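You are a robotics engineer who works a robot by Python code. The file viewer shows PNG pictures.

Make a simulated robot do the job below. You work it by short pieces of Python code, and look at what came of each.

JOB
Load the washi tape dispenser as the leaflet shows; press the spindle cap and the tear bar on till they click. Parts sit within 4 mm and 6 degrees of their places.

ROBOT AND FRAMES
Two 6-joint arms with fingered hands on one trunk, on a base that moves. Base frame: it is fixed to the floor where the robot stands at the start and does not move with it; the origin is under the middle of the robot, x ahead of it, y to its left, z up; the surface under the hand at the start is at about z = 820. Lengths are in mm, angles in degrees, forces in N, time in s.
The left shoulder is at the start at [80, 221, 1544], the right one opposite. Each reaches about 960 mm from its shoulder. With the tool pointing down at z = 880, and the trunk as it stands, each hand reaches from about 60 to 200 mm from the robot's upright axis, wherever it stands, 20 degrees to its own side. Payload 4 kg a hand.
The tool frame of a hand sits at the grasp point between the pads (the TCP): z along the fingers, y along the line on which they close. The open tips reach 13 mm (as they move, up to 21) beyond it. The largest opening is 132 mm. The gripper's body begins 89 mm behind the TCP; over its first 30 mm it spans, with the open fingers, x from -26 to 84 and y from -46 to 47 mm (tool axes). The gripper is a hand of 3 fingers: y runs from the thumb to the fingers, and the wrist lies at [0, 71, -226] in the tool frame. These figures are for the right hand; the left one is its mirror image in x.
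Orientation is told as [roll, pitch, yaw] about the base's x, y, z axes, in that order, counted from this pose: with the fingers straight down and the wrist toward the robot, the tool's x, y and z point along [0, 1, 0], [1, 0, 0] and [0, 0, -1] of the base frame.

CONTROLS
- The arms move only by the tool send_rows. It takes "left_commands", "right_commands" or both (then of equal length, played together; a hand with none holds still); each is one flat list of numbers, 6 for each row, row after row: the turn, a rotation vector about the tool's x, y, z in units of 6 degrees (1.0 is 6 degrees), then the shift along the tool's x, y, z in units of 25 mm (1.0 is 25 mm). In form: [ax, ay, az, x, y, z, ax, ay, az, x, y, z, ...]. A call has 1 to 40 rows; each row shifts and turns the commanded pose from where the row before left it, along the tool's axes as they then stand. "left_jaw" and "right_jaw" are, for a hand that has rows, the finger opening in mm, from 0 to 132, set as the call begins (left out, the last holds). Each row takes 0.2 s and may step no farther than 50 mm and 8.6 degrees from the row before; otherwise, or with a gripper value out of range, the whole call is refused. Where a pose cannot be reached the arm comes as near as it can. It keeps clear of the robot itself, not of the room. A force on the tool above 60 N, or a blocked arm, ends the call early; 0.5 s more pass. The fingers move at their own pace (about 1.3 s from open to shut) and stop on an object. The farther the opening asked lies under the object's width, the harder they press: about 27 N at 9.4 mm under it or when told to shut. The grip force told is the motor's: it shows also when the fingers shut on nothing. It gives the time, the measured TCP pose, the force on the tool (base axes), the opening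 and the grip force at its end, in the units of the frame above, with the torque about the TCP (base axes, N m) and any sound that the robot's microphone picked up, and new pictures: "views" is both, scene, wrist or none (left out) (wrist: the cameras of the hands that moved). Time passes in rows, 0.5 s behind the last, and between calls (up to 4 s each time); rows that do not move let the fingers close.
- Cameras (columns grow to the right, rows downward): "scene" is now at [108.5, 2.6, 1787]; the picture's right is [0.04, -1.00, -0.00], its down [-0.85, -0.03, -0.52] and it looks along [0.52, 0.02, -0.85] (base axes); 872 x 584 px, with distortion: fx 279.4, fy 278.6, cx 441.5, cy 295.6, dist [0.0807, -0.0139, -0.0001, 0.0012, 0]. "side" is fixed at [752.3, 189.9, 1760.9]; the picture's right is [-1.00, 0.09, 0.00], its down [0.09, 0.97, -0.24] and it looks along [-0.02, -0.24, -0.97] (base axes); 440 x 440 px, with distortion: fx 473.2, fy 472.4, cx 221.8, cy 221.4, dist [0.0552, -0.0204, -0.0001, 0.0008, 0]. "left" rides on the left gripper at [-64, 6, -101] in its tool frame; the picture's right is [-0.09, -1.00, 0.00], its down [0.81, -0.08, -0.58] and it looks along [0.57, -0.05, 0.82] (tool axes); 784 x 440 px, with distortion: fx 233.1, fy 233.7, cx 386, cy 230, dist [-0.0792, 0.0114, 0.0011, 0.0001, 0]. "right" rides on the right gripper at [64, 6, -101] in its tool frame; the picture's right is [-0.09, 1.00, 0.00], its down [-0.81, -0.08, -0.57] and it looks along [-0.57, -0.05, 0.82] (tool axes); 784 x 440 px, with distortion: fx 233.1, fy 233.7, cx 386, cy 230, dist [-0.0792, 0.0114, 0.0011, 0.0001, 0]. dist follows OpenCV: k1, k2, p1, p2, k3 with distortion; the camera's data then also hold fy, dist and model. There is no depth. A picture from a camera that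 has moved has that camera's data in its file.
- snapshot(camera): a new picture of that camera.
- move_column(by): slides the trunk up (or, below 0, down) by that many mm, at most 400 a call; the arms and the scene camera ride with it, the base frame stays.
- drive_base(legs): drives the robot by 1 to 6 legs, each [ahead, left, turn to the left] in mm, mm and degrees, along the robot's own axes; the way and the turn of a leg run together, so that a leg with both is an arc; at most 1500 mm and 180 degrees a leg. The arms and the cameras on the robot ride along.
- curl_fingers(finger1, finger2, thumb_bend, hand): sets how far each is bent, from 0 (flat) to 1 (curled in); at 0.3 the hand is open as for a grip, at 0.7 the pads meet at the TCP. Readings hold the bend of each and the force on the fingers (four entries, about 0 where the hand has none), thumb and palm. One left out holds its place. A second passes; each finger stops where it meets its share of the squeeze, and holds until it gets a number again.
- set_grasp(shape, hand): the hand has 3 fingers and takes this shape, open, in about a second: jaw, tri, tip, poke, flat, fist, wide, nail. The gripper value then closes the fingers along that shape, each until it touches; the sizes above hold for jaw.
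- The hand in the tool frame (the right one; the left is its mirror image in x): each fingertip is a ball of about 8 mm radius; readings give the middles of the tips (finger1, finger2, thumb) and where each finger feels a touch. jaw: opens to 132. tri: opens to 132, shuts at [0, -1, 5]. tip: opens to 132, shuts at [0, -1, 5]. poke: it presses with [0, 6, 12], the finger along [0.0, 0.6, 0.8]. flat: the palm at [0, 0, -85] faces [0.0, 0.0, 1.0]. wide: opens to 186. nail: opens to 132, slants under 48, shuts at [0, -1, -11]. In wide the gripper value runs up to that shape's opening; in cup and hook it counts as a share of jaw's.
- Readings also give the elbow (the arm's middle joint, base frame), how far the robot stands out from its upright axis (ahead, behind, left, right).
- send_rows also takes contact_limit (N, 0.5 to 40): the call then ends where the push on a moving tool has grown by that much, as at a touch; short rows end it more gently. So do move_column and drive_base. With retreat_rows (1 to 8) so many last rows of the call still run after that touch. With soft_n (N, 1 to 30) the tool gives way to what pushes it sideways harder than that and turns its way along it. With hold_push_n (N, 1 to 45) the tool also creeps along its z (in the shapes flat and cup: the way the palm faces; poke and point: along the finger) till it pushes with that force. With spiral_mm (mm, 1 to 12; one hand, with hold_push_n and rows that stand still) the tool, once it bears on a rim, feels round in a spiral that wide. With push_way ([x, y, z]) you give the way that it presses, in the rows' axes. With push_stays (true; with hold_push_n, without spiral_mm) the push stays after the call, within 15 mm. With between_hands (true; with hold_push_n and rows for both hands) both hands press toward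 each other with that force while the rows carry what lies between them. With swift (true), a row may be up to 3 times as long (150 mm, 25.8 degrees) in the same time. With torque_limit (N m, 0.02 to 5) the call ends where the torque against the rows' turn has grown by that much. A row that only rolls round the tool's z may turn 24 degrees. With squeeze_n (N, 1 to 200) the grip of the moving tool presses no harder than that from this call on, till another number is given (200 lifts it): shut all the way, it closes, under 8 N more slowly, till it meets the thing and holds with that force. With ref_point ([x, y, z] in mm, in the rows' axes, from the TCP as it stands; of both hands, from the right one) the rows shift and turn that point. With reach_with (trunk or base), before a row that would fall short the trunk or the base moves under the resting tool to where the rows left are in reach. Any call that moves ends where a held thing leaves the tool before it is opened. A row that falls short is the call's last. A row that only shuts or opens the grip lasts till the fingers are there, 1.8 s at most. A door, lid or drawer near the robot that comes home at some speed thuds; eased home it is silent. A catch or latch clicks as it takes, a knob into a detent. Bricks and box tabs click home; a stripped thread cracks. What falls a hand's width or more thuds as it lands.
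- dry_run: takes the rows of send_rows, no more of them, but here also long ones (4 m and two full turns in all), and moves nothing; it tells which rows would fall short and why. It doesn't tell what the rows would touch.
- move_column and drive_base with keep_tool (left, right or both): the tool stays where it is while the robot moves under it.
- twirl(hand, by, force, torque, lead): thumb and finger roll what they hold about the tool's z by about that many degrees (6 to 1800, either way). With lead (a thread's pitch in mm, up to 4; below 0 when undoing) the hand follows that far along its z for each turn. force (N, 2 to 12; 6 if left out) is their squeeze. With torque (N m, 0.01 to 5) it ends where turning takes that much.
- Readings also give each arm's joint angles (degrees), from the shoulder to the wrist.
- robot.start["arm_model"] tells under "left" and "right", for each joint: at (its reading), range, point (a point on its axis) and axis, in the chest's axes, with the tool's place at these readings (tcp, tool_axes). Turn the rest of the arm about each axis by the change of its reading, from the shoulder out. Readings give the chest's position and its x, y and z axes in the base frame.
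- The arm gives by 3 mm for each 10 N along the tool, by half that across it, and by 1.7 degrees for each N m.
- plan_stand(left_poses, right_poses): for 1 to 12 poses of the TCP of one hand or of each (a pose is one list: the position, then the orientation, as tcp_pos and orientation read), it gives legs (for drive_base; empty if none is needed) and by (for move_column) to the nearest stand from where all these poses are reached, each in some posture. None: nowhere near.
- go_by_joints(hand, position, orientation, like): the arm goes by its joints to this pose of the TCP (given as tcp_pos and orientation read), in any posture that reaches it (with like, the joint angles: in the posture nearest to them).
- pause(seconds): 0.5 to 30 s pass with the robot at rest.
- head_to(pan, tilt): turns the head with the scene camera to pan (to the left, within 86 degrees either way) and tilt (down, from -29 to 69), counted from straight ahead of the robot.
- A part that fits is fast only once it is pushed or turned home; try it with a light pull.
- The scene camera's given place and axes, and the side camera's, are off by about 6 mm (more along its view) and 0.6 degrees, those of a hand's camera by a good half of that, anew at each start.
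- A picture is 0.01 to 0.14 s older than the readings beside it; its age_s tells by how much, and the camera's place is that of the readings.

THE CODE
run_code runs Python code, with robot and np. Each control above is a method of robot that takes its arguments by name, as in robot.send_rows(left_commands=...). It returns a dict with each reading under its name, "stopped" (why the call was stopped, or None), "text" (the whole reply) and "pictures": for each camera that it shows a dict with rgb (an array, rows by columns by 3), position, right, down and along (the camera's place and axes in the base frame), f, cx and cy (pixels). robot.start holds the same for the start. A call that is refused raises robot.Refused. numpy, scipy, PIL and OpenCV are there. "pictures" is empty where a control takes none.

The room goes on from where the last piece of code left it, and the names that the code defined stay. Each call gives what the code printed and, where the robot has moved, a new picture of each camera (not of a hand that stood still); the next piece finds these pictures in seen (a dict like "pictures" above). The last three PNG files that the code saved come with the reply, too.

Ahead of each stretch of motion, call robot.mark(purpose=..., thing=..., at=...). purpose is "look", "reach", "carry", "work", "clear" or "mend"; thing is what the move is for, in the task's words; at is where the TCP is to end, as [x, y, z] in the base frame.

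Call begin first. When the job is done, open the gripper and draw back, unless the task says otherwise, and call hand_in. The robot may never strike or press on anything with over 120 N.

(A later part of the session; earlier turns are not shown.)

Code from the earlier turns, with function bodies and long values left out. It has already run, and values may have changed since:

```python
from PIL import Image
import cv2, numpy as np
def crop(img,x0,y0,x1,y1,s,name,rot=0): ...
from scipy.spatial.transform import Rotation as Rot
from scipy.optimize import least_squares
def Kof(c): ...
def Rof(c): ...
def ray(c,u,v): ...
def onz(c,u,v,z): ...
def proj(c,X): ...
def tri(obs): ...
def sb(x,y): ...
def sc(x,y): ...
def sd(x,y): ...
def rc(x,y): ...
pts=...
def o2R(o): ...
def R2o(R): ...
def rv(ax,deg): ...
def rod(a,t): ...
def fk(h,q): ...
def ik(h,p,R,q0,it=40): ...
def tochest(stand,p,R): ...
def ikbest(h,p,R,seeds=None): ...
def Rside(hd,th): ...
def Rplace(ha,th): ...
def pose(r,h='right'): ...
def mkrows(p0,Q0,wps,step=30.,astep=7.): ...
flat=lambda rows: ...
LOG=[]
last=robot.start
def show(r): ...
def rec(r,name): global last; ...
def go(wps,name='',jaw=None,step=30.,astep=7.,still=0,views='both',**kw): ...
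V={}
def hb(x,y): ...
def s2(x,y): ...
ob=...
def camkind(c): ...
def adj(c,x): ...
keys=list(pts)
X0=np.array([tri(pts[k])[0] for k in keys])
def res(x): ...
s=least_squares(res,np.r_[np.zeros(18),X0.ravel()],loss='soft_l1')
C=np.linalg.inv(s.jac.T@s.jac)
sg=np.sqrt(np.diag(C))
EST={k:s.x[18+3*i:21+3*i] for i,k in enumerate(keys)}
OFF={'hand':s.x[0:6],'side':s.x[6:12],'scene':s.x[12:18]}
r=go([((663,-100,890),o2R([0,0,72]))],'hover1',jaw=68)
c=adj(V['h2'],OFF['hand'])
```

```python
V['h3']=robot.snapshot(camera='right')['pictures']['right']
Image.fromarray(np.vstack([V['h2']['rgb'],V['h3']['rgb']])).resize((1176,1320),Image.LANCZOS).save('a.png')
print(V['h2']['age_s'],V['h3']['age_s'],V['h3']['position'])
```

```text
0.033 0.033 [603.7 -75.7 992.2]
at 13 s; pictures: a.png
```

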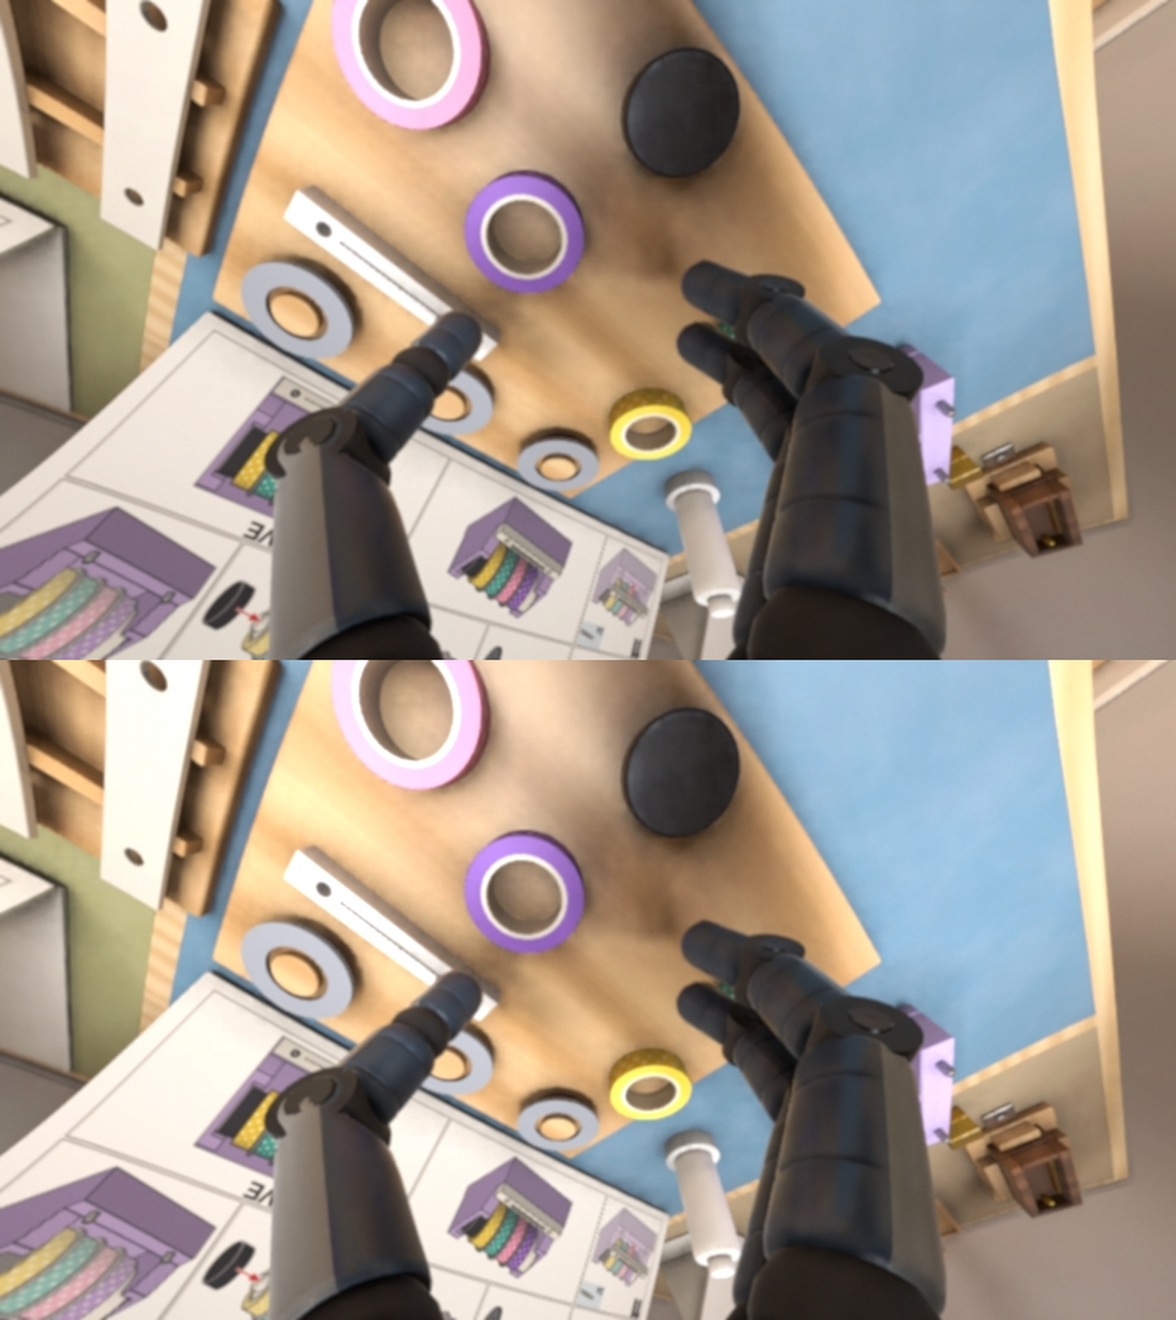

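```python
from scipy.ndimage import map_coordinates, gaussian_filter1d
def circ(c,r,ang,n=(0,0,1)):
    n=np.array(n,float);n/=np.linalg.norm(n)
    e1=np.cross([0,1,0],n) if abs(n[1])<.9 else np.cross(n,[0,0,1]); e1/=np.linalg.norm(e1);e2=np.cross(n,e1)
    return np.array(c)+r*(np.outer(np.cos(ang),e1)+np.outer(np.sin(ang),e2))
def samp(img,uv):
    return np.stack([map_coordinates(img[...,k].astype(float),[uv[...,1],uv[...,0]],order=1,mode='nearest') for k in range(3)],-1)
def find_edges(img,uv,nr,w=2.5,mode='edge',thr=8):
    t=np.arange(-w-1.5,w+1.51,.25); G=uv[:,None]+t[None,:,None]*nr[:,None]
    S=gaussian_filter1d(samp(img,G),2,axis=1)
    if mode=='ridge': g=S.min(-1); g=g-g.min(1,keepdims=True)
    elif mode=='edge': g=np.linalg.norm(np.gradient(S,axis=1),axis=-1)*4
    elif mode=='up': g=np.gradient(S.mean(-1),axis=1)*4
    elif mode=='down': g=-np.gradient(S.mean(-1),axis=1)*4
    out=[];H,W=img.shape[:2]
    for i in range(len(uv)):
        if not(2<uv[i,0]<W-3 and 2<uv[i,1]<H-3): continue
        k=6+np.argmax(g[i,6:-6])
        if k<=6 or k>=len(t)-7 or g[i,k]<thr: continue
        if mode=='ridge':
            ww=np.clip(g[i]-.75*g[i,k],0,None); tt=(ww*t).sum()/ww.sum()
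        else:
            a,b,cc=g[i,k-1:k+2]; tt=t[k]+.25*.5*(a-cc)/(a-2*b+cc-1e-9)
        out.append(uv[i]+tt*nr[i])
    return np.array(out).reshape(-1,2)
def cedges(cam,c,r,w=2.5,mode='edge',ang=None,n=(0,0,1),thr=8):
    ang=np.linspace(0,2*np.pi,48,endpoint=False) if ang is None else np.radians(ang)
    uv=proj(cam,circ(c,r,ang,n)); tg=proj(cam,circ(c,r,ang+.01,n))-uv; tg/=np.linalg.norm(tg,axis=1)[:,None]
    nr=np.c_[tg[:,1],-tg[:,0]]; sgn=np.sign(((proj(cam,circ(c,r+.5,ang,n))-uv)*nr).sum(1)); nr*=sgn[:,None]
    return find_edges(cam['rgb'],uv,nr,w,mode,thr)
def rays(cam,uv):
    p=cv2.undistortPointsIter(np.array(uv,float).reshape(-1,1,2),Kof(cam),np.array(cam['dist'],float),None,None,(3,50,1e-9))[:,0]
    d=np.c_[p,np.ones(len(p))]@Rof(cam); return d/np.linalg.norm(d,axis=1)[:,None]
def cres(cam,uv,c,r,n=(0,0,1)):
    n=np.array(n,float);n/=np.linalg.norm(n)
    d=rays(cam,uv);o=cam['position'];t=((c-o)@n)/(d@n);X=o+d*t[:,None];e=X-c;rr=np.linalg.norm(e,axis=1);e/=rr[:,None]
    tg=np.cross(n,e);m=np.cross(tg,d);m/=np.linalg.norm(m,axis=1)[:,None]
    return (rr-r)*np.abs((m*e).sum(1))/t*cam['f']
def fitc(cam,c,r,mode='edge',ws=(4,2.5,2),fix='z',ang=None,n=(0,0,1),thr=8):
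    c=np.array(c,float)
    for w in ws:
        uv=cedges(cam,c,r,w,mode,ang,n,thr)
        if len(uv)<6: return c,r,uv,9
        un={'z':lambda x:(np.r_[x[:2],c[2]],x[2]),'r':lambda x:(x,r),'zr':lambda x:(np.r_[x[:2],c[2]],r)}[fix]
        x0={'z':np.r_[c[:2],r],'r':c,'zr':c[:2]}[fix]
        s=least_squares(lambda x:cres(cam,uv,*un(x),n),x0,loss='cauchy',f_scale=.3); c,r=un(s.x)
    k=np.abs(s.fun)<.6
    return c,r,uv[k],np.sqrt(np.mean(s.fun[k]**2))
def draw(cam,box,s,name,curves=(),dots=()):
    x0,y0,x1,y1=box
    im=np.array(Image.fromarray(cam['rgb'][y0:y1,x0:x1]).resize((int((x1-x0)*s),int((y1-y0)*s)),Image.LANCZOS))
    f=lambda uv:((np.array(uv).reshape(-1,2)-[x0,y0]+.5)*s-.5)
    for i,X in enumerate(curves):
        cv2.polylines(im,[np.round(f(proj(cam,X))*16).astype(np.int32)],False,[(255,0,0),(0,255,0),(0,0,255)][i%3],1,cv2.LINE_AA,4)
    for uv in dots:
        for p in f(uv): cv2.circle(im,tuple(np.round(p).astype(int)),2,(0,255,255),-1)
    if name: Image.fromarray(im).save(name)
    return im
A360=np.linspace(0,2*np.pi,73)
EST['purple2']=np.array([638.3,-116.1,845.6])
OBS=[]
def addobs(vn,key,rk,r0,mode,**kw):
    cam=adj(V[vn],OFF[camkind(V[vn])])
    c,r,uv,e=fitc(cam,EST[key],r0,mode,**kw); print(vn,key,rk,c,round(r,2),len(uv),round(e,2))
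    if len(uv)>=12 and abs(r-r0)<1.5: OBS.append((vn,key,rk,uv))
for vn,ks in {'h0':['purple','pink','yellow'],'h1':['purple','pink','yellow'],'h2':['purple2','pink','yellow'],'side0':['purple','pink','yellow','teal']}.items():
    for k in ks: addobs(vn,k,'core',16.3,'ridge',ws=(3,2.5,2.5),thr=25)
for vn,ks in {'s0':['sp1','sp2','sp3'],'h0':['sp1','sp3'],'h1':['sp1','sp3'],'h2':['sp1','sp3'],'side0':['sp1','sp2','sp3']}.items():
    for k in ks: addobs(vn,k,'spo',26.5,'edge',ws=(2,1.5,1.5))
for vn in ['h0','h1','h2','side0']: addobs(vn,'cap','cap',20,'edge',ws=(2,1.5,1.5))
```

```text
h0 purple core [ 663.64 -100.14  845.63] 17.01 48 0.04
h0 pink core [ 564.76 -122.68  846.44] 17.33 48 0.09
h0 yellow core [ 777.12 -103.22  844.7 ] 17.22 48 0.09
h1 purple core [663.14 -98.59 845.63] 17.02 48 0.03
h1 pink core [ 563.98 -121.25  846.44] 17.48 48 0.16
h1 yellow core [ 776.61 -101.95  844.7 ] 17.22 48 0.11
h2 purple2 core [ 639.4  -116.61  845.6 ] 17.16 48 0.04
h2 pink core [ 564.68 -121.76  846.44] 17.19 35 0.1
h2 yellow core [ 778.87 -102.32  844.7 ] 17.32 48 0.12
side0 purple core [ 662.68 -100.63  845.63] 17.0 48 0.09
side0 pink core [ 563.05 -123.31  846.44] 18.81 48 0.22
side0 yellow core [ 775.27 -103.87  844.7 ] 17.64 48 0.11
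side0 teal core [738.35 -28.51 847.39] 17.09 35 0.13
s0 sp1 spo [ 786.09 -171.19  842.21] 26.5 4 9
s0 sp2 spo [ 705.53 -206.76  844.57] 27.85 48 0.1
s0 sp3 spo [ 625.03 -242.19  843.57] 28.01 48 0.11
h0 sp1 spo [ 787.89 -171.72  842.21] 28.21 43 0.28
h0 sp3 spo [ 625.74 -242.12  843.57] 28.08 41 0.13
h1 sp1 spo [ 787.2  -170.26  842.21] 28.28 41 0.21
h1 sp3 spo [ 625.02 -240.43  843.57] 28.08 42 0.16
h2 sp1 spo [ 789.57 -171.46  842.21] 28.59 44 0.28
h2 sp3 spo [ 626.1  -242.05  843.57] 28.32 45 0.2
side0 sp1 spo [ 785.91 -172.1   842.21] 27.79 47 0.17
side0 sp2 spo [ 705.25 -206.42  844.57] 27.64 48 0.16
side0 sp3 spo [ 624.66 -242.46  843.57] 27.85 46 0.12
h0 cap cap [621.36 -44.82 843.82] 20.95 46 0.17
h1 cap cap [620.85 -43.32 843.82] 21.16 48 0.11
h2 cap cap [621.5  -43.83 843.82] 21.05 40 0.22
side0 cap cap [621.4  -43.58 843.82] 22.03 47 0.26
at 13 s; pictures: none, as the robot has not moved
```

```python
OBS=[]
import io,contextlib
with contextlib.redirect_stdout(io.StringIO()):
    for vn,ks in {'h0':['purple','pink','yellow'],'h1':['purple','pink','yellow'],'h2':['purple2','pink','yellow'],'side0':['purple','yellow','teal']}.items():
        for k in ks: addobs(vn,k,'core',17.1,'ridge',ws=(3,2.5,2.5),thr=25)
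    for vn,ks in {'s0':['sp2','sp3'],'h0':['sp1','sp3'],'h1':['sp1','sp3'],'h2':['sp1','sp3'],'side0':['sp1','sp2','sp3']}.items():
        for k in ks: addobs(vn,k,'spo',28,'edge',ws=(2,1.2,1.2))
    for vn in ['h0','h1','h2']: addobs(vn,'cap','cap',21,'edge',ws=(2,1.5,1.5))
def toolcam(c,r):
    p,Q=pose(r); d=dict(c); d['position']=Q.T@(c['position']-p)
    for k in('right','down','along'): d[k]=Q.T@np.array(c[k])
    return d
RD={'s0':robot.start,'h0':LOG[0][1],'h1':LOG[1][1],'h2':LOG[2][1]}
for n in RD: t=toolcam(V[n],RD[n]); print(n,t['position'],t['along']*100,t['right']*100)
def sph(cam,c,r,ang):
    d=c-cam['position'];L=np.linalg.norm(d);d/=L
    e1=np.array(cam['right'])-d*(d@cam['right']);e1/=np.linalg.norm(e1);e2=np.cross(d,e1)
    return c-d*r*r/L+r*np.sqrt(1-r*r/L/L)*(np.outer(np.cos(ang),e1)+np.outer(np.sin(ang),e2))
ims=[]
for n in ['s0','h2']:
    t=toolcam(V[n],RD[n]);cur=[]
    for tp in RD[n]['right_fingertips']: cur.append(sph(t,np.array(tp),8,A360))
    ims.append(draw(t,(210,150,590,270),4,None,cur))
Image.fromarray(np.vstack(ims)).save('a.png')
```

```text
s0 [  63.5     6.42 -101.31] [-57.2   -5.48  81.84] [-9.26 99.57  0.2 ]
h0 [  64.71    3.96 -101.73] [-57.26  -5.37  81.82] [-9.28 99.56  0.05]
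h1 [  64.2     5.6  -101.41] [-57.17  -5.55  81.86] [-9.51 99.54  0.11]
h2 [  63.34    5.2  -101.71] [-57.25  -5.23  81.83] [-9.2  99.58 -0.07]
at 13 s; pictures: a.png
```

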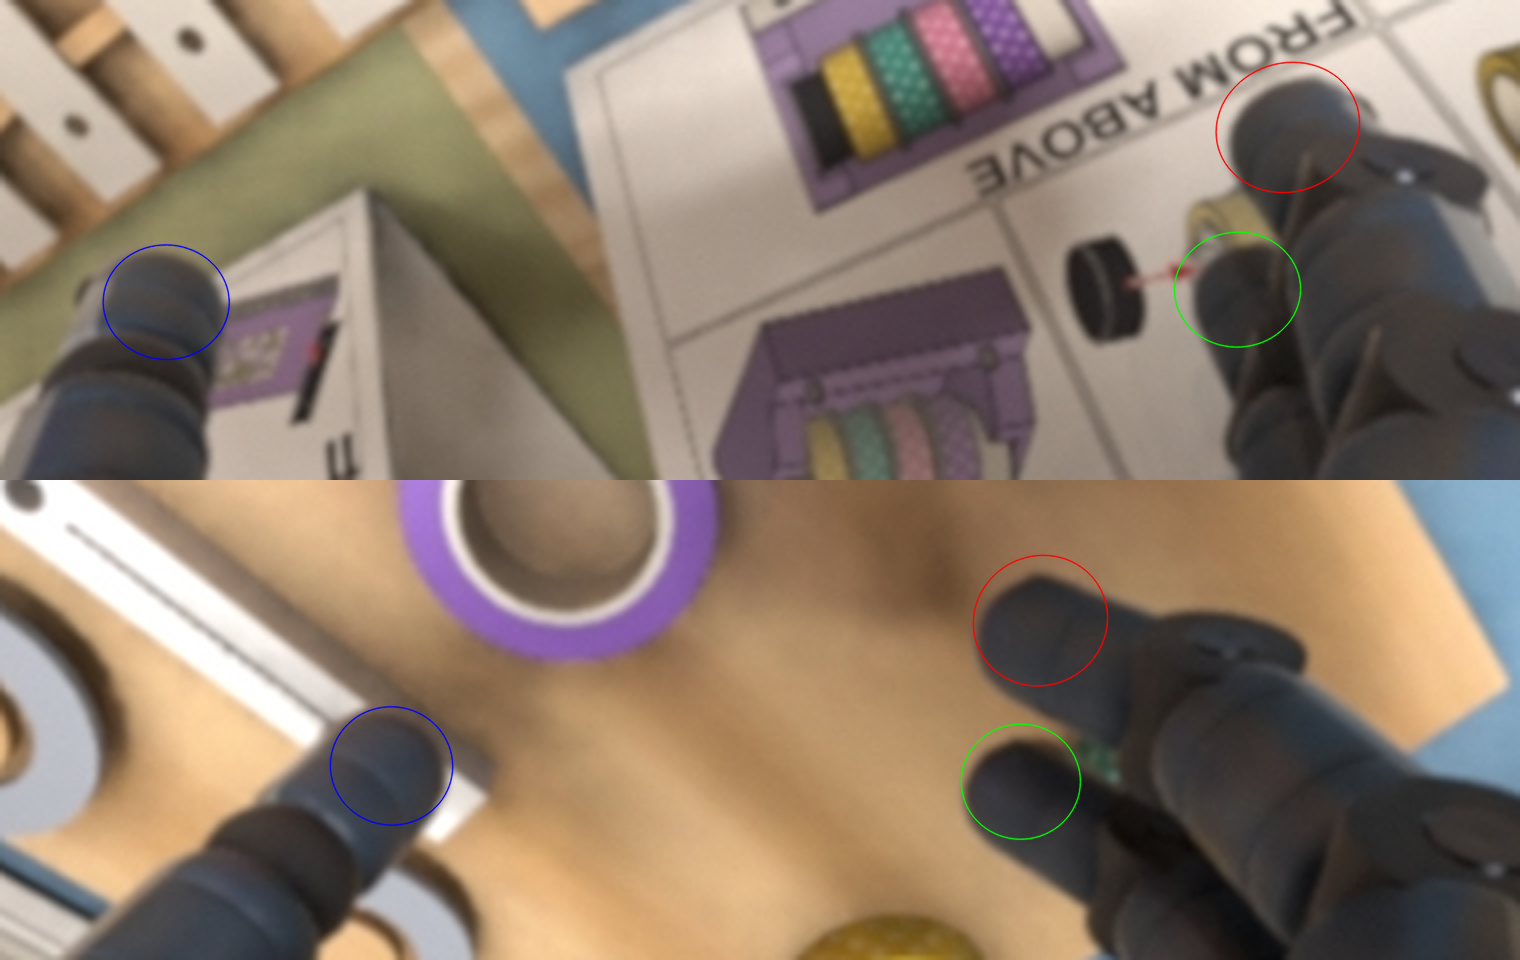

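```python
RAD={'core':17.1,'spo':28.,'cap':21.}
SAMEZ={'purple':'zr','purple2':'zr','pink':'zr','yellow':'zr','teal':'zr','sp1':'zs','sp2':'zs','sp3':'zs'}
def BA(OBS,verbose=True):
    ks=sorted({o[1] for o in OBS}); vs=sorted({o[0] for o in OBS if camkind(V[o[0]])=='hand'}); rk=sorted({o[2] for o in OBS})
    zk=sorted({SAMEZ.get(k,k) for k in ks})
    z0=[np.mean([EST[k][2] for k in ks if SAMEZ.get(k,k)==z]) for z in zk]
    x0=np.r_[OFF['hand'],OFF['side'],np.array([EST[k][:2] for k in ks]).ravel(),z0,[RAD[k] for k in rk],np.zeros(6*len(vs))]
    def un(x):
        i=12;xy=x[i:i+2*len(ks)].reshape(-1,2);i+=2*len(ks);z=dict(zip(zk,x[i:i+len(zk)]));i+=len(zk);R=dict(zip(rk,x[i:i+len(rk)]));i+=len(rk)
        return x[:6],x[6:12],{k:np.r_[xy[j],z[SAMEZ.get(k,k)]] for j,k in enumerate(ks)},R,dict(zip(vs,x[i:].reshape(-1,6)))
    def res(x):
        oh,os_,X,R,dv=un(x);cams={};o=[]
        for vn,k,r,uv in OBS:
            if vn not in cams: cams[vn]=adj(adj(V[vn],oh),dv[vn]) if vn in dv else adj(V[vn],os_)
            o.append(cres(cams[vn],uv[::2],X[k],R[r])/.5)
        o+=[oh/[2,2,3,.3,.3,.3],os_/[4,4,6,.5,.5,.5]]+[d/[.6,.6,.6,.1,.1,.1] for d in dv.values()]
        return np.concatenate(o)
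    s=least_squares(res,x0,loss='soft_l1',x_scale='jac')
    sg=np.sqrt(np.diag(np.linalg.inv(s.jac.T@s.jac)))
    oh,os_,X,R,dv=un(s.x);S=un(sg)
    if verbose:
        print('hand',oh,S[0]);print('side',os_);print({k:round(v,2) for k,v in R.items()})
        for k in ks: print(k,X[k],S[2][k])
        for k in dv: print(k,dv[k])
    OFF['hand']=oh;OFF['side']=os_;EST.update(X);RAD.update(R);return dv
DV=BA(OBS)
cam=adj(adj(V['h2'],OFF['hand']),DV['h2']);c=EST['purple2']
print(fitc(cam,c,16,'up',ws=(1.5,1.5))[:2],fitc(cam,c,24.5,'edge',ws=(2.5,1.5),ang=np.linspace(-80,80,30),fix='z')[:2])
y=EST['yellow'];sp=np.r_[EST['spindletop'][:2],0]
im1=draw(cam,(295,100,405,210),8,None,[circ(c,16,A360),circ(c,24.5,A360),circ(c-[0,0,15],24.5,A360),circ(c-[0,0,15],16,A360)])
im2=draw(cam,(395,250,505,420),8,None,[circ(y,24.5,A360),circ(y-[0,0,15],24.5,A360),circ(sp+[0,0,826],21,A360),circ(sp+[0,0,840],21,A360),circ(sp+[0,0,906],15,A360),circ(sp+[0,0,915],7,A360)])
Image.fromarray(im1).save('a.png');Image.fromarray(im2).save('b.png')
```

```text
hand [-2.03  0.37  1.28  0.06 -0.26 -0.04] [1.1  1.58 2.39 0.14 0.22 0.23]
side [ 0.66  0.62 -2.64 -0.   -0.12 -0.24]
{'cap': np.float64(21.11), 'core': np.float64(17.05), 'spo': np.float64(27.8)}
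cap [620.06 -44.81 844.98] [1.11 1.13 3.52]
pink [ 563.42 -122.58  848.49] [0.82 0.81 3.26]
purple [ 661.96 -100.03  848.49] [1.13 1.03 3.26]
purple2 [ 637.43 -117.27  848.49] [1.02 0.94 3.26]
sp1 [ 784.08 -170.55  846.08] [1.75 1.42 3.36]
sp2 [ 704.31 -205.61  846.08] [1.31 1.14 3.36]
sp3 [ 624.09 -240.81  846.08] [0.99 0.97 3.36]
teal [736.99 -29.49 848.49] [1.61 1.55 3.26]
yellow [ 773.99 -103.1   848.49] [1.67 1.42 3.26]
h0 [ 0.4   0.   -0.41 -0.01 -0.06 -0.05]
h1 [-0.39  0.39  0.25  0.06  0.02  0.05]
h2 [-0.07 -0.06 -0.09 -0.04  0.   -0.02]
s0 [-0.07 -0.26  0.28 -0.    0.01  0.01]
(array([ 637.41, -117.17,  848.49]), np.float64(15.617456774334284)) (array([ 637.49, -117.25,  848.49]), np.float64(24.67404227410572))
at 13 s; pictures: a.png, b.png
```

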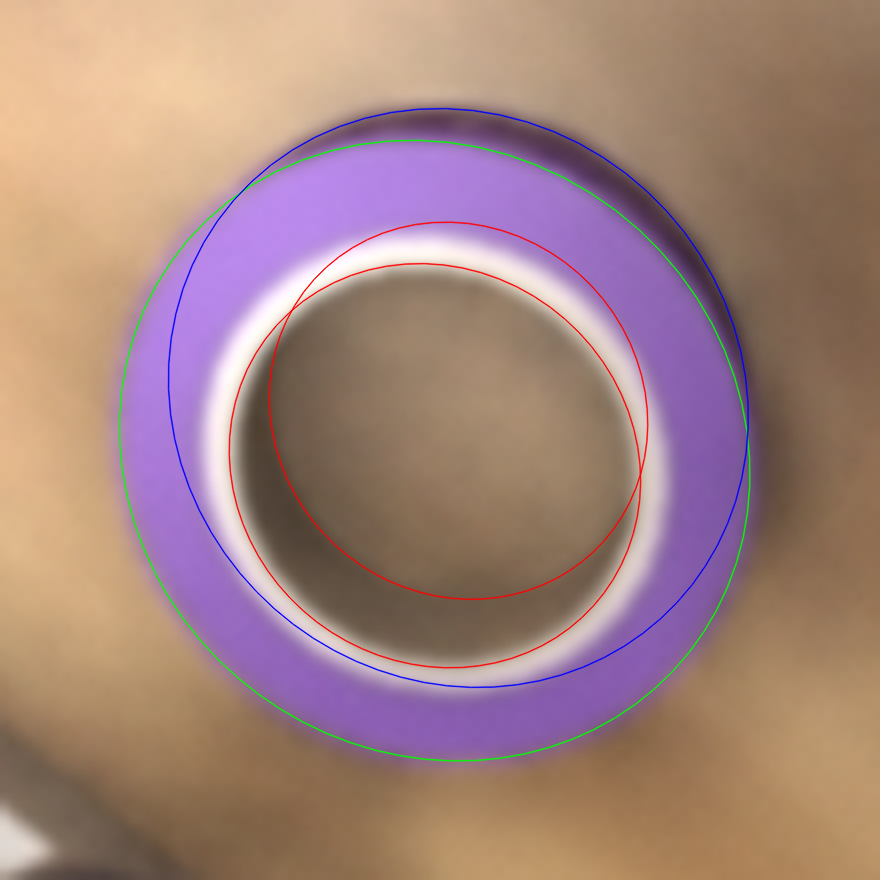

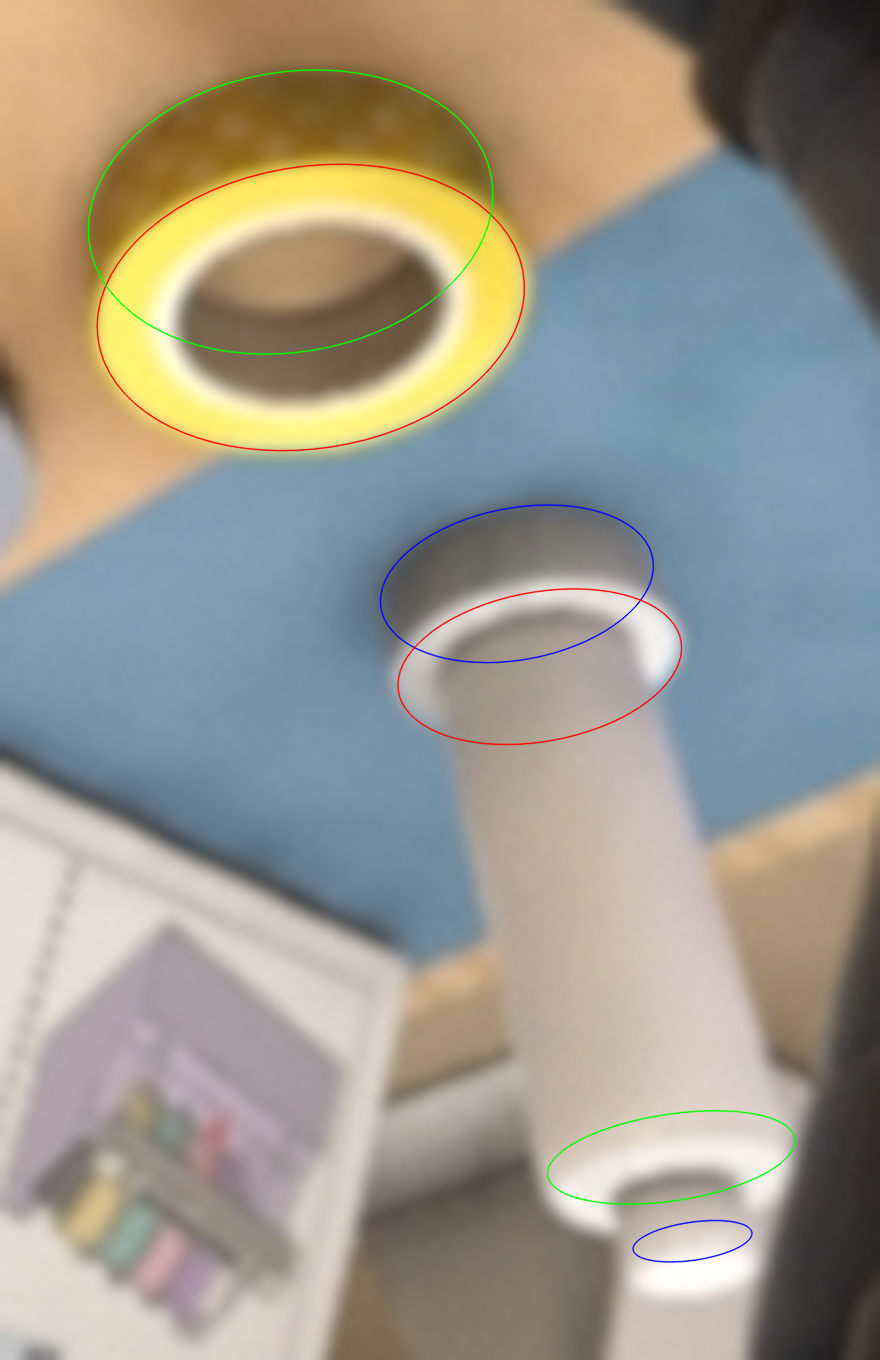

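```python
CMD=list(pose(last))
def blend(r,g):
    p,Q=pose(r); CMD[0]=CMD[0]+g*(p-CMD[0]); CMD[1]=CMD[1]@Rot.from_rotvec(g*Rot.from_matrix(CMD[1].T@Q).as_rotvec()).as_matrix()
def go(wps,name='',jaw=None,step=30.,astep=7.,still=0,views='wrist',g=.3,extra=(),**kw):
    rows=mkrows(CMD[0],CMD[1],wps,step,astep)+[np.zeros(6)]*still+list(extra)
    if jaw is not None: kw['right_jaw']=jaw
    r=rec(robot.send_rows(right_commands=flat(rows),views=views,**kw),name)
    for w in wps:
        CMD[0]=np.array(w[0],float)
        if w[1] is not None: CMD[1]=w[1]
    p,Q=pose(r)
    print('  err',p-CMD[0],np.degrees(Rot.from_matrix(Q@CMD[1].T).as_rotvec()))
    blend(r,1. if (r['stopped'] or 'hold_push_n' in kw or 'soft_n' in kw or len(extra)) else g)
    if 'right' in r['pictures']: V[name]=r['pictures']['right']; RD[name]=r
    return r
def hc(n): return adj(V[n],OFF['hand'])
Y=lambda a:o2R([0,0,a])
r=go([((637.4,-117.3,880),Y(68),16),((637.4,-117.3,866),None,14)],'h4',jaw=63)
print(fitc(hc('h4'),EST['purple2'],17.05,'ridge',ws=(6,3,2.5),thr=25,fix='r')[0],fitc(hc('h4'),EST['purple2'],17.05,'ridge',ws=(6,3,2.5),thr=25,fix='zr')[0])
```

```text
t 14.2 stop None | pos [639.2, -117.6, 865.5] ori [0.2, -0.4, 67.7] F [-0.5, 0.1, -0.3] T [0.02, 0.0, -0.02] w 62.6 gf 0.1
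  tips [[11.9, 39.5, 5.4], [-11.9, 38.9, 5.6], [0.2, -40.0, 4.2]] ff [0.0, 0.0, 0.1, 0.0, 0.0, 0.0] q [-18.2, -5.3, 0.0, 89.3, -37.6, -96.9, -71.8] chest [336.3, 203.2, 1544.1]
  + right joints allow a turn about the tool's z of : [40.0, -90.0]
  err [ 1.8 -0.3 -0.5] [ 0.45  0.03 -0.3 ]
[ 636.76 -117.72  847.32] [ 636.31 -117.51  848.49]
at 14 s; pictures: scene, right, side
```

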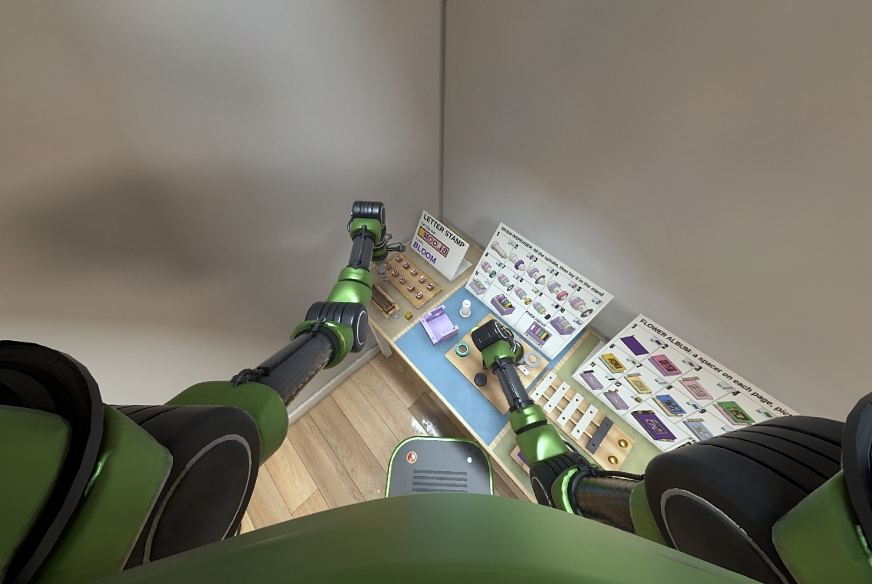

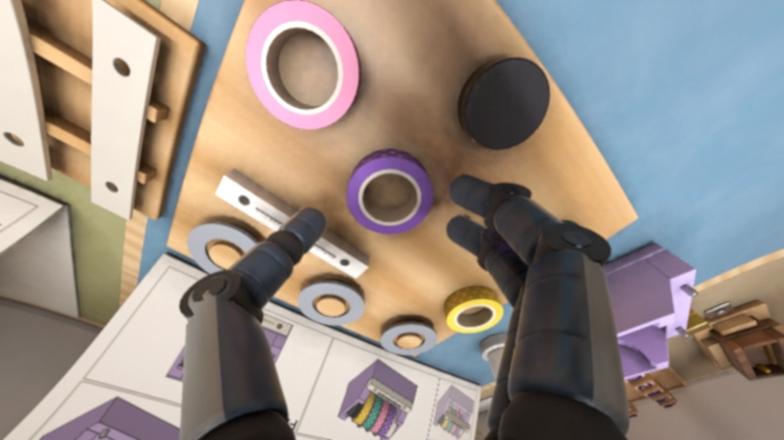

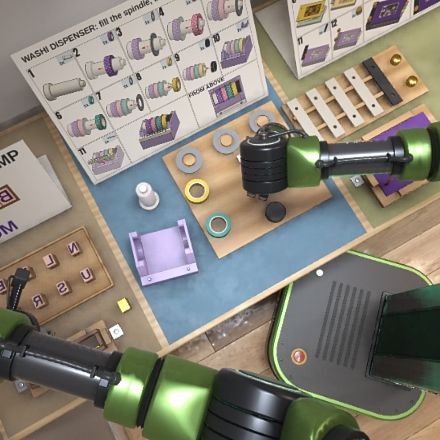

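```python
def mkTC():
    ts=[toolcam(V[n],RD[n]) for n in RD]; d=dict(ts[0])
    for k in('position','right','down','along'): d[k]=np.mean([t[k] for t in ts],0)
    return d
def tc(n):
    d=adj(mkTC(),OFF['hand']); d['rgb']=V[n]['rgb']; return d
def campose(n):
    t=mkTC(); Q=Rof(V[n]).T@Rof(t); return V[n]['position']-Q@t['position'],Q
for n in RD: print(n,campose(n)[0],pose(RD[n])[0],R2o(campose(n)[1]),RD[n]['right_orientation'])
p,Q=CMD
c,_,_,_=fitc(tc('h4'),Q.T@(EST['purple2']-p),17.05,'ridge',ws=(6,3,2.5),thr=25,fix='r');print('ring in tool',c)
tgt=p+Q@np.array([c[0],c[1]-0.7,0]);print(tgt)
r=go([((tgt[0],tgt[1],852),Y(68),7),((tgt[0],tgt[1],839),None,2)],'h5',contact_limit=3)
```

```text
s0 [ 646.72 -282.83  985.36] [ 645.5 -282.1  985.8] [0.05 0.15 0.02] [0.0, 0.1, 0.0]
h0 [663.97 -92.1  980.02] [664.6 -91.1 980. ] [-0.09  0.16 78.11] [-0.1, 0.2, 78.1]
h1 [660.86 -91.28 980.55] [660.8 -91.6 980.9] [ 0.06  0.09 77.88] [0.0, 0.1, 78.0]
h2 [ 663.1  -100.41  890.38] [ 662.1 -100.4  890.4] [ 0.11  0.1  72.16] [0.1, 0.2, 72.1]
h4 [ 637.74 -117.8   866.29] [ 639.2 -117.6  865.5] [ 0.07 -0.3  67.73] [0.2, -0.4, 67.7]
ring in tool [ 0.94 -0.41 18.92]
[ 636.65 -118.07  865.85]
t 16.8 stop stopped in row 9 (right hand): the force on the tool changed by as much as was asked; the commanded pose now lies on the row's line, as far along as the tool got | pos [636.3, -118.2, 841.7] ori [0.2, -0.4, 67.8] F [-0.4, -1.3, -0.1] T [-0.01, -0.01, -0.03] w 62.8 gf 0.1
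  tips [[11.9, 39.5, 5.4], [-11.9, 38.9, 5.6], [-0.4, -41.0, 3.4]] ff [0.1, 0.0, 0.0, 0.0, 0.0, 0.0] q [-18.2, -4.5, 0.0, 84.5, -37.4, -93.7, -69.4] chest [336.2, 203.0, 1544.1]
  + right joints allow a turn about the tool's z of : [50.0, -90.0]
  + stopped in row 9 (right hand) : the force on the tool changed by as much as was asked; the commanded pose now lies on the row's line, as far along as the tool got
  err [-0.35 -0.13  2.7 ] [ 0.45  0.03 -0.2 ]
at 17 s; pictures: scene, right, side
```

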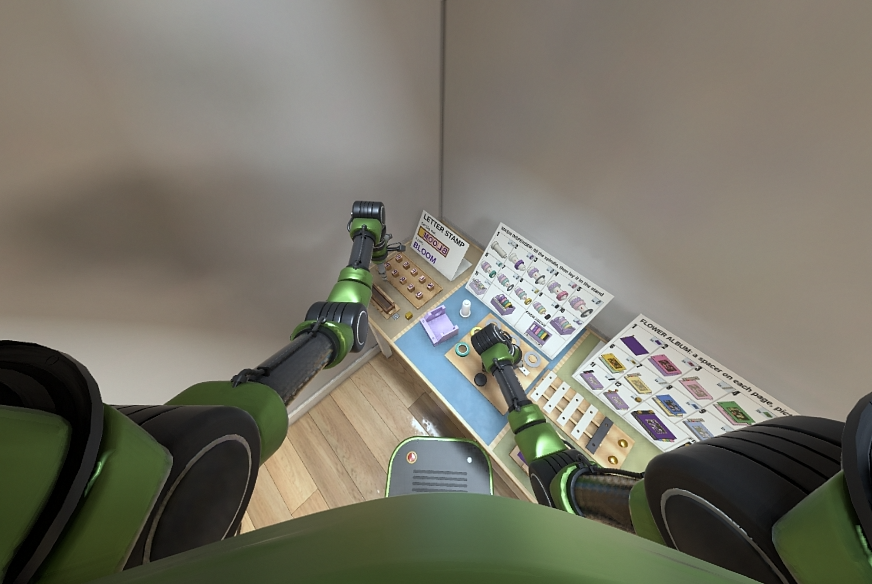

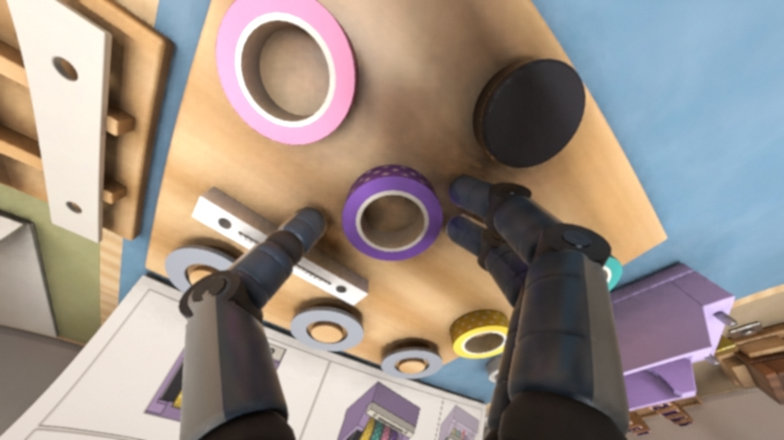

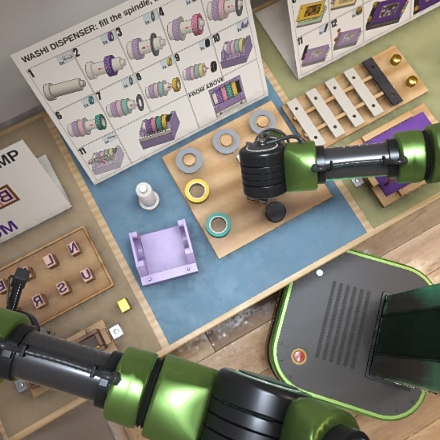

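```python
print(campose('h5')[0])
r=go([((CMD[0][0],CMD[0][1],842.7),None)],'g1',jaw=0,squeeze_n=10,still=4)
def ringtool(n,guess=(0,0,-3),r=None):
    return fitc(tc(n),np.array(guess,float),r or RAD['core'],'ridge',ws=(8,4,2.5,2.5),thr=25,fix='r')
print(ringtool('h5')[0],ringtool('g1')[0])
```

```text
[ 637.02 -118.22  843.62]
t 18.2 stop None | pos [636.3, -118.2, 842.8] ori [0.2, -0.4, 67.8] F [-0.3, -0.5, 0.2] T [0.01, -0.03, 0.0] w 42.8 gf 10.4
  tips [[12.2, 30.2, 4.8], [-11.4, 29.7, 6.0], [-0.3, -30.6, 4.4]] ff [4.2, 4.7, 0.0, 0.1, 8.9, 0.0] q [-18.2, -4.5, 0.0, 84.6, -37.4, -93.8, -69.5] chest [335.9, 203.2, 1544.1]
  + left_mean force : [-0.1, 0.13, -0.17]
  + right_mean force : [-0.13, 0.06, -0.14]
  + right_touch : [[8.9, 24.5, 5.6], [-10.0, 23.6, 4.4], [1.2, -23.1, 3.3]]
  + right joints allow a turn about the tool's z of : [50.0, -90.0]
  err [0.  0.  0.1] [0. 0. 0.]
[-0.37  0.42 -5.1 ] [-0.04 -1.09 -4.55]
at 18 s; pictures: scene, right, side
```

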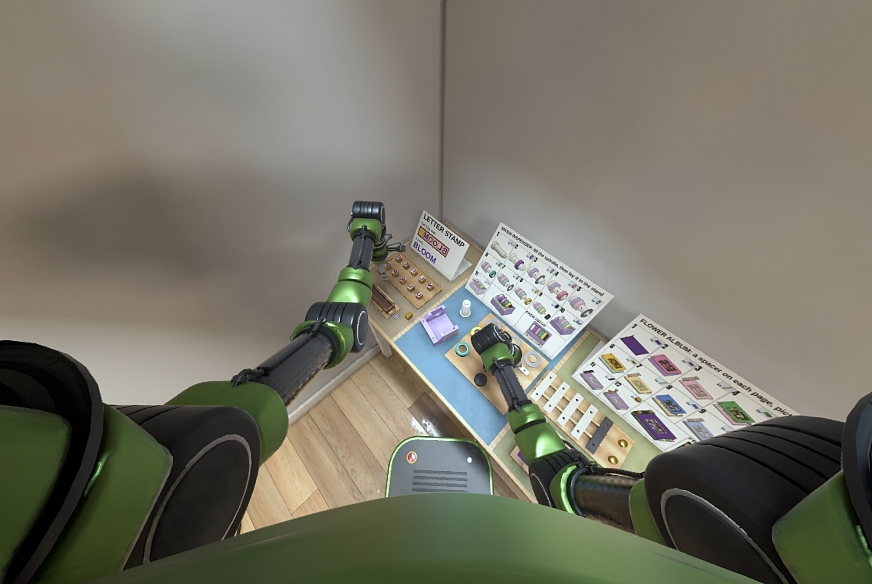

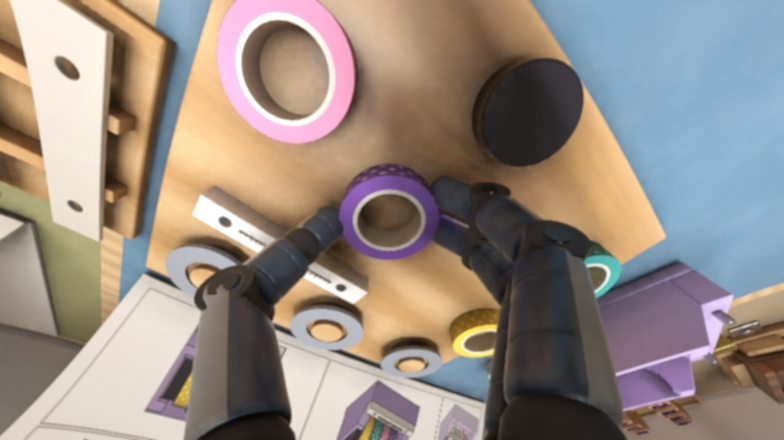

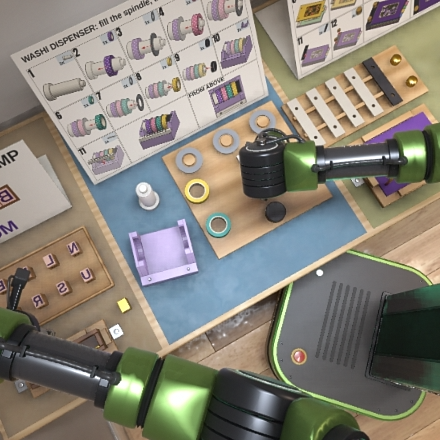

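```python
robot.mark(purpose='carry',thing='purple tape roll onto the spindle',at=[873,-96,852])
p=CMD[0].copy()
r=go([(p+[0,0,10],None,10),(p+[8,1,35],None,25),((700,-110,925),Y(80),30),((770,-101,947),Y(90),30),((790,-99,948),None,20)],'c1')
print(ringtool('c1')[0])
crop(V['c1']['rgb'],290,140,510,400,5,'a.png')
```

```text
t 21.6 stop None | pos [790.1, -99.2, 949.5] ori [-0.5, 0.5, 89.8] F [-0.1, 0.0, -0.7] T [0.05, 0.01, 0.0] w 42.7 gf 9.8
  tips [[12.2, 30.2, 4.8], [-11.4, 29.7, 6.0], [-0.3, -30.6, 4.4]] ff [4.5, 4.9, 0.1, 0.0, 9.3, 0.1] q [-22.7, 12.5, 0.0, 82.1, -40.6, -93.6, -92.1] chest [336.2, 203.0, 1543.9]
  + right_touch : [[9.1, 24.4, 5.2], [-10.1, 23.8, 4.4], [0.7, -23.5, 3.7]]
  + right joints allow a turn about the tool's z of : [40.0, -70.0]
  err [ 0.1 -0.2  1.5] [-0.5 -0.5 -0.2]
[-0.3  -1.06 -3.92]
at 22 s; pictures: scene, right, side, a.png
```

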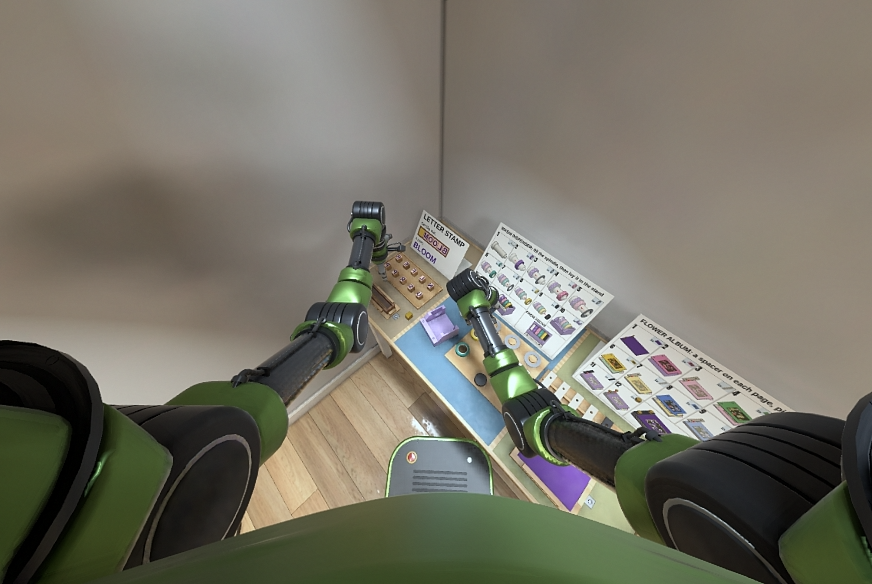

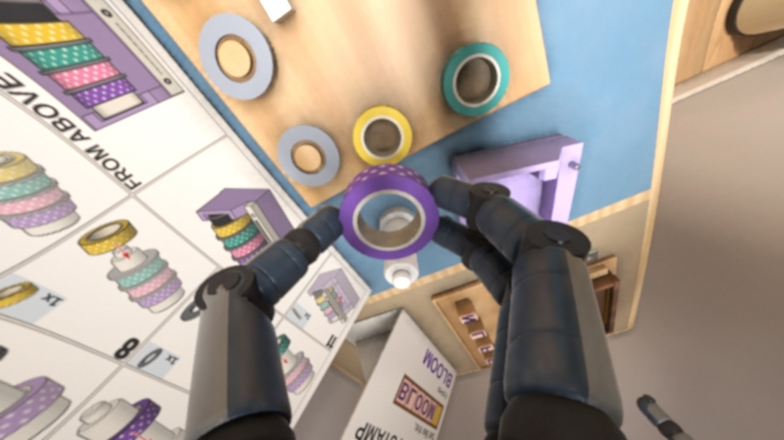

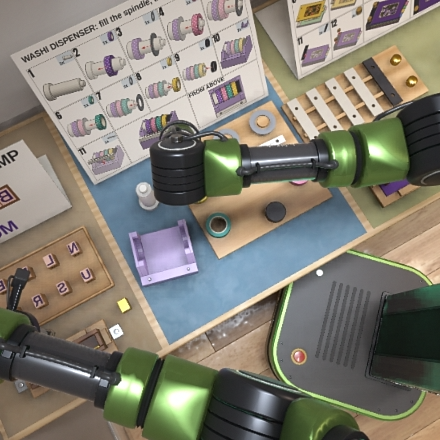

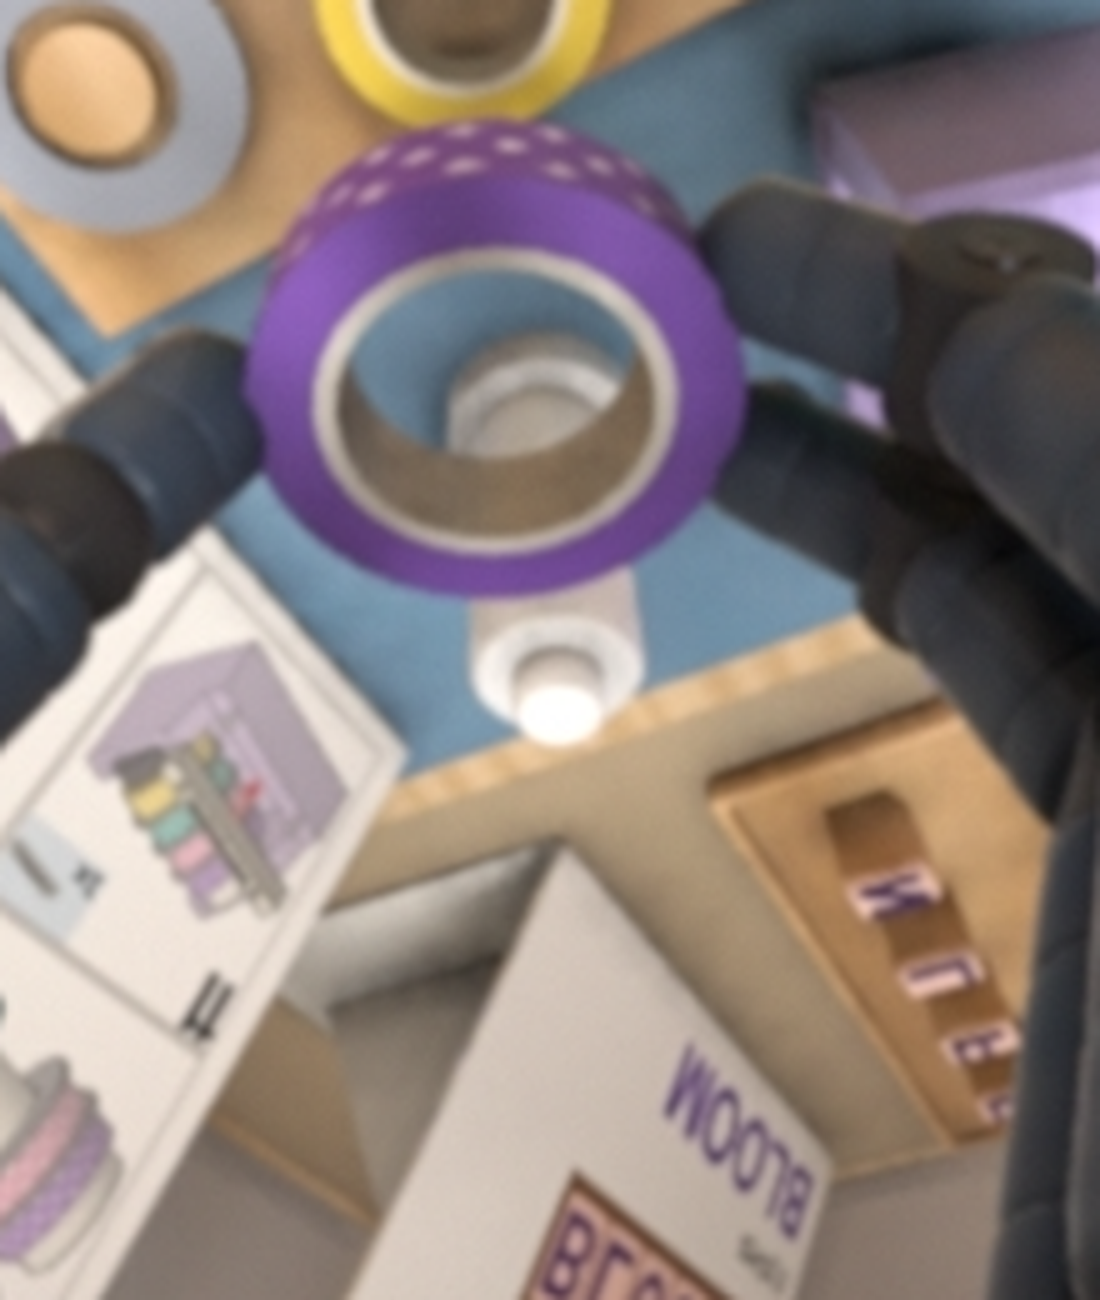

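```python
TC0=mkTC()
def vpose(n):
    t=TC0; Q1=Rof(V[n]).T@Rof(t); p1=V[n]['position']-Q1@t['position']; p2,Q2=pose(RD[n])
    return (p1+p2)/2, Q1@Rot.from_rotvec(.5*Rot.from_matrix(Q1.T@Q2).as_rotvec()).as_matrix()
def place(t,p,Q):
    d=dict(t); d['position']=p+Q@t['position']
    for k in('right','down','along'): d[k]=Q@np.array(t[k])
    return d
def tc(n,off=None):
    d=adj(TC0,OFF['hand'] if off is None else off); d['rgb']=V[n]['rgb']; return d
def hc(n,off=None): return place(tc(n,off),*vpose(n))
def camof(n): return hc(n) if camkind(V[n])=='hand' else adj(V[n],OFF[camkind(V[n])])
def addobs(vn,key,rk,mode,tool=False,**kw):
    cam=tc(vn) if tool else camof(vn)
    c,r,uv,e=fitc(cam,EST[key],RAD[rk],mode,**kw); ok=len(uv)>=14 and abs(r-RAD[rk])<.8
    print(vn,key,c,round(r,2),len(uv),round(e,2),ok)
    if ok: OBS.append((vn,key,rk,uv))
for vn,ks in {'h4':['purple2','pink','yellow'],'h5':['purple2','pink'],'c1':['yellow','teal']}.items():
    for k in ks: addobs(vn,k,'core','ridge',ws=(4,2.5,2.5),thr=25)
for vn,ks in {'h4':['sp1','sp2'],'c1':['sp1','sp2']}.items():
    for k in ks: addobs(vn,k,'spo','edge',ws=(3,1.5,1.2))
for vn in ['h4']: addobs(vn,'cap','cap','edge',ws=(2,1.5,1.5))
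EST['T_purple']=np.array([0,-1,-4.]); addobs('c1','T_purple','core','ridge',tool=True,ws=(4,2.5,2.5),thr=25)
def blob(vn,u,v,w=9,frac=.5):
    im=V[vn]['rgb'].astype(float).min(-1); u0,v0=int(round(u)),int(round(v)); S=im[v0-w:v0+w+1,u0-w:u0+w+1]
    S=cv2.resize(S,None,fx=8,fy=8,interpolation=cv2.INTER_CUBIC); return S
ims=[]
for vn in ['h0','h1','h2','c1','side0','scene2']:
    uv=proj(camof(vn),[874,-96,916])[0];u0,v0=np.round(uv).astype(int);print(vn,u0-20,v0-24)
    ims.append(draw(V[vn],(u0-20,v0-24,u0+20,v0+16),12,None))
Image.fromarray(np.vstack([np.hstack(ims[:3]),np.hstack(ims[3:])])).save('a.png')
```

```text
h4 purple2 [ 636.81 -117.21  848.49] 16.85 48 0.05 True
h4 pink [ 563.29 -122.38  848.49] 16.93 48 0.09 True
h4 yellow [ 772.63 -103.29  848.49] 16.85 48 0.11 True
h5 purple2 [ 636.65 -117.67  848.49] 16.9 48 0.08 True
h5 pink [ 562.95 -122.88  848.49] 16.92 43 0.09 True
c1 yellow [ 774.21 -103.55  848.49] 16.87 48 0.05 True
c1 teal [737.8  -28.61 848.49] 17.12 48 0.05 True
h4 sp1 [ 782.7  -170.55  846.08] 27.9 40 0.29 True
h4 sp2 [ 702.85 -205.11  846.08] 27.7 44 0.22 True
c1 sp1 [ 784.82 -171.27  846.08] 27.84 48 0.17 True
c1 sp2 [ 704.63 -206.28  846.08] 27.85 48 0.12 True
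h4 cap [620.04 -44.62 844.98] 20.85 35 0.14 True
c1 T_purple [-0.25 -1.06 -4.  ] 17.04 47 0.21 True
h0 414 303
h1 414 304
h2 460 382
c1 381 257
side0 122 163
scene2 447 278
at 22 s; pictures: a.png
```

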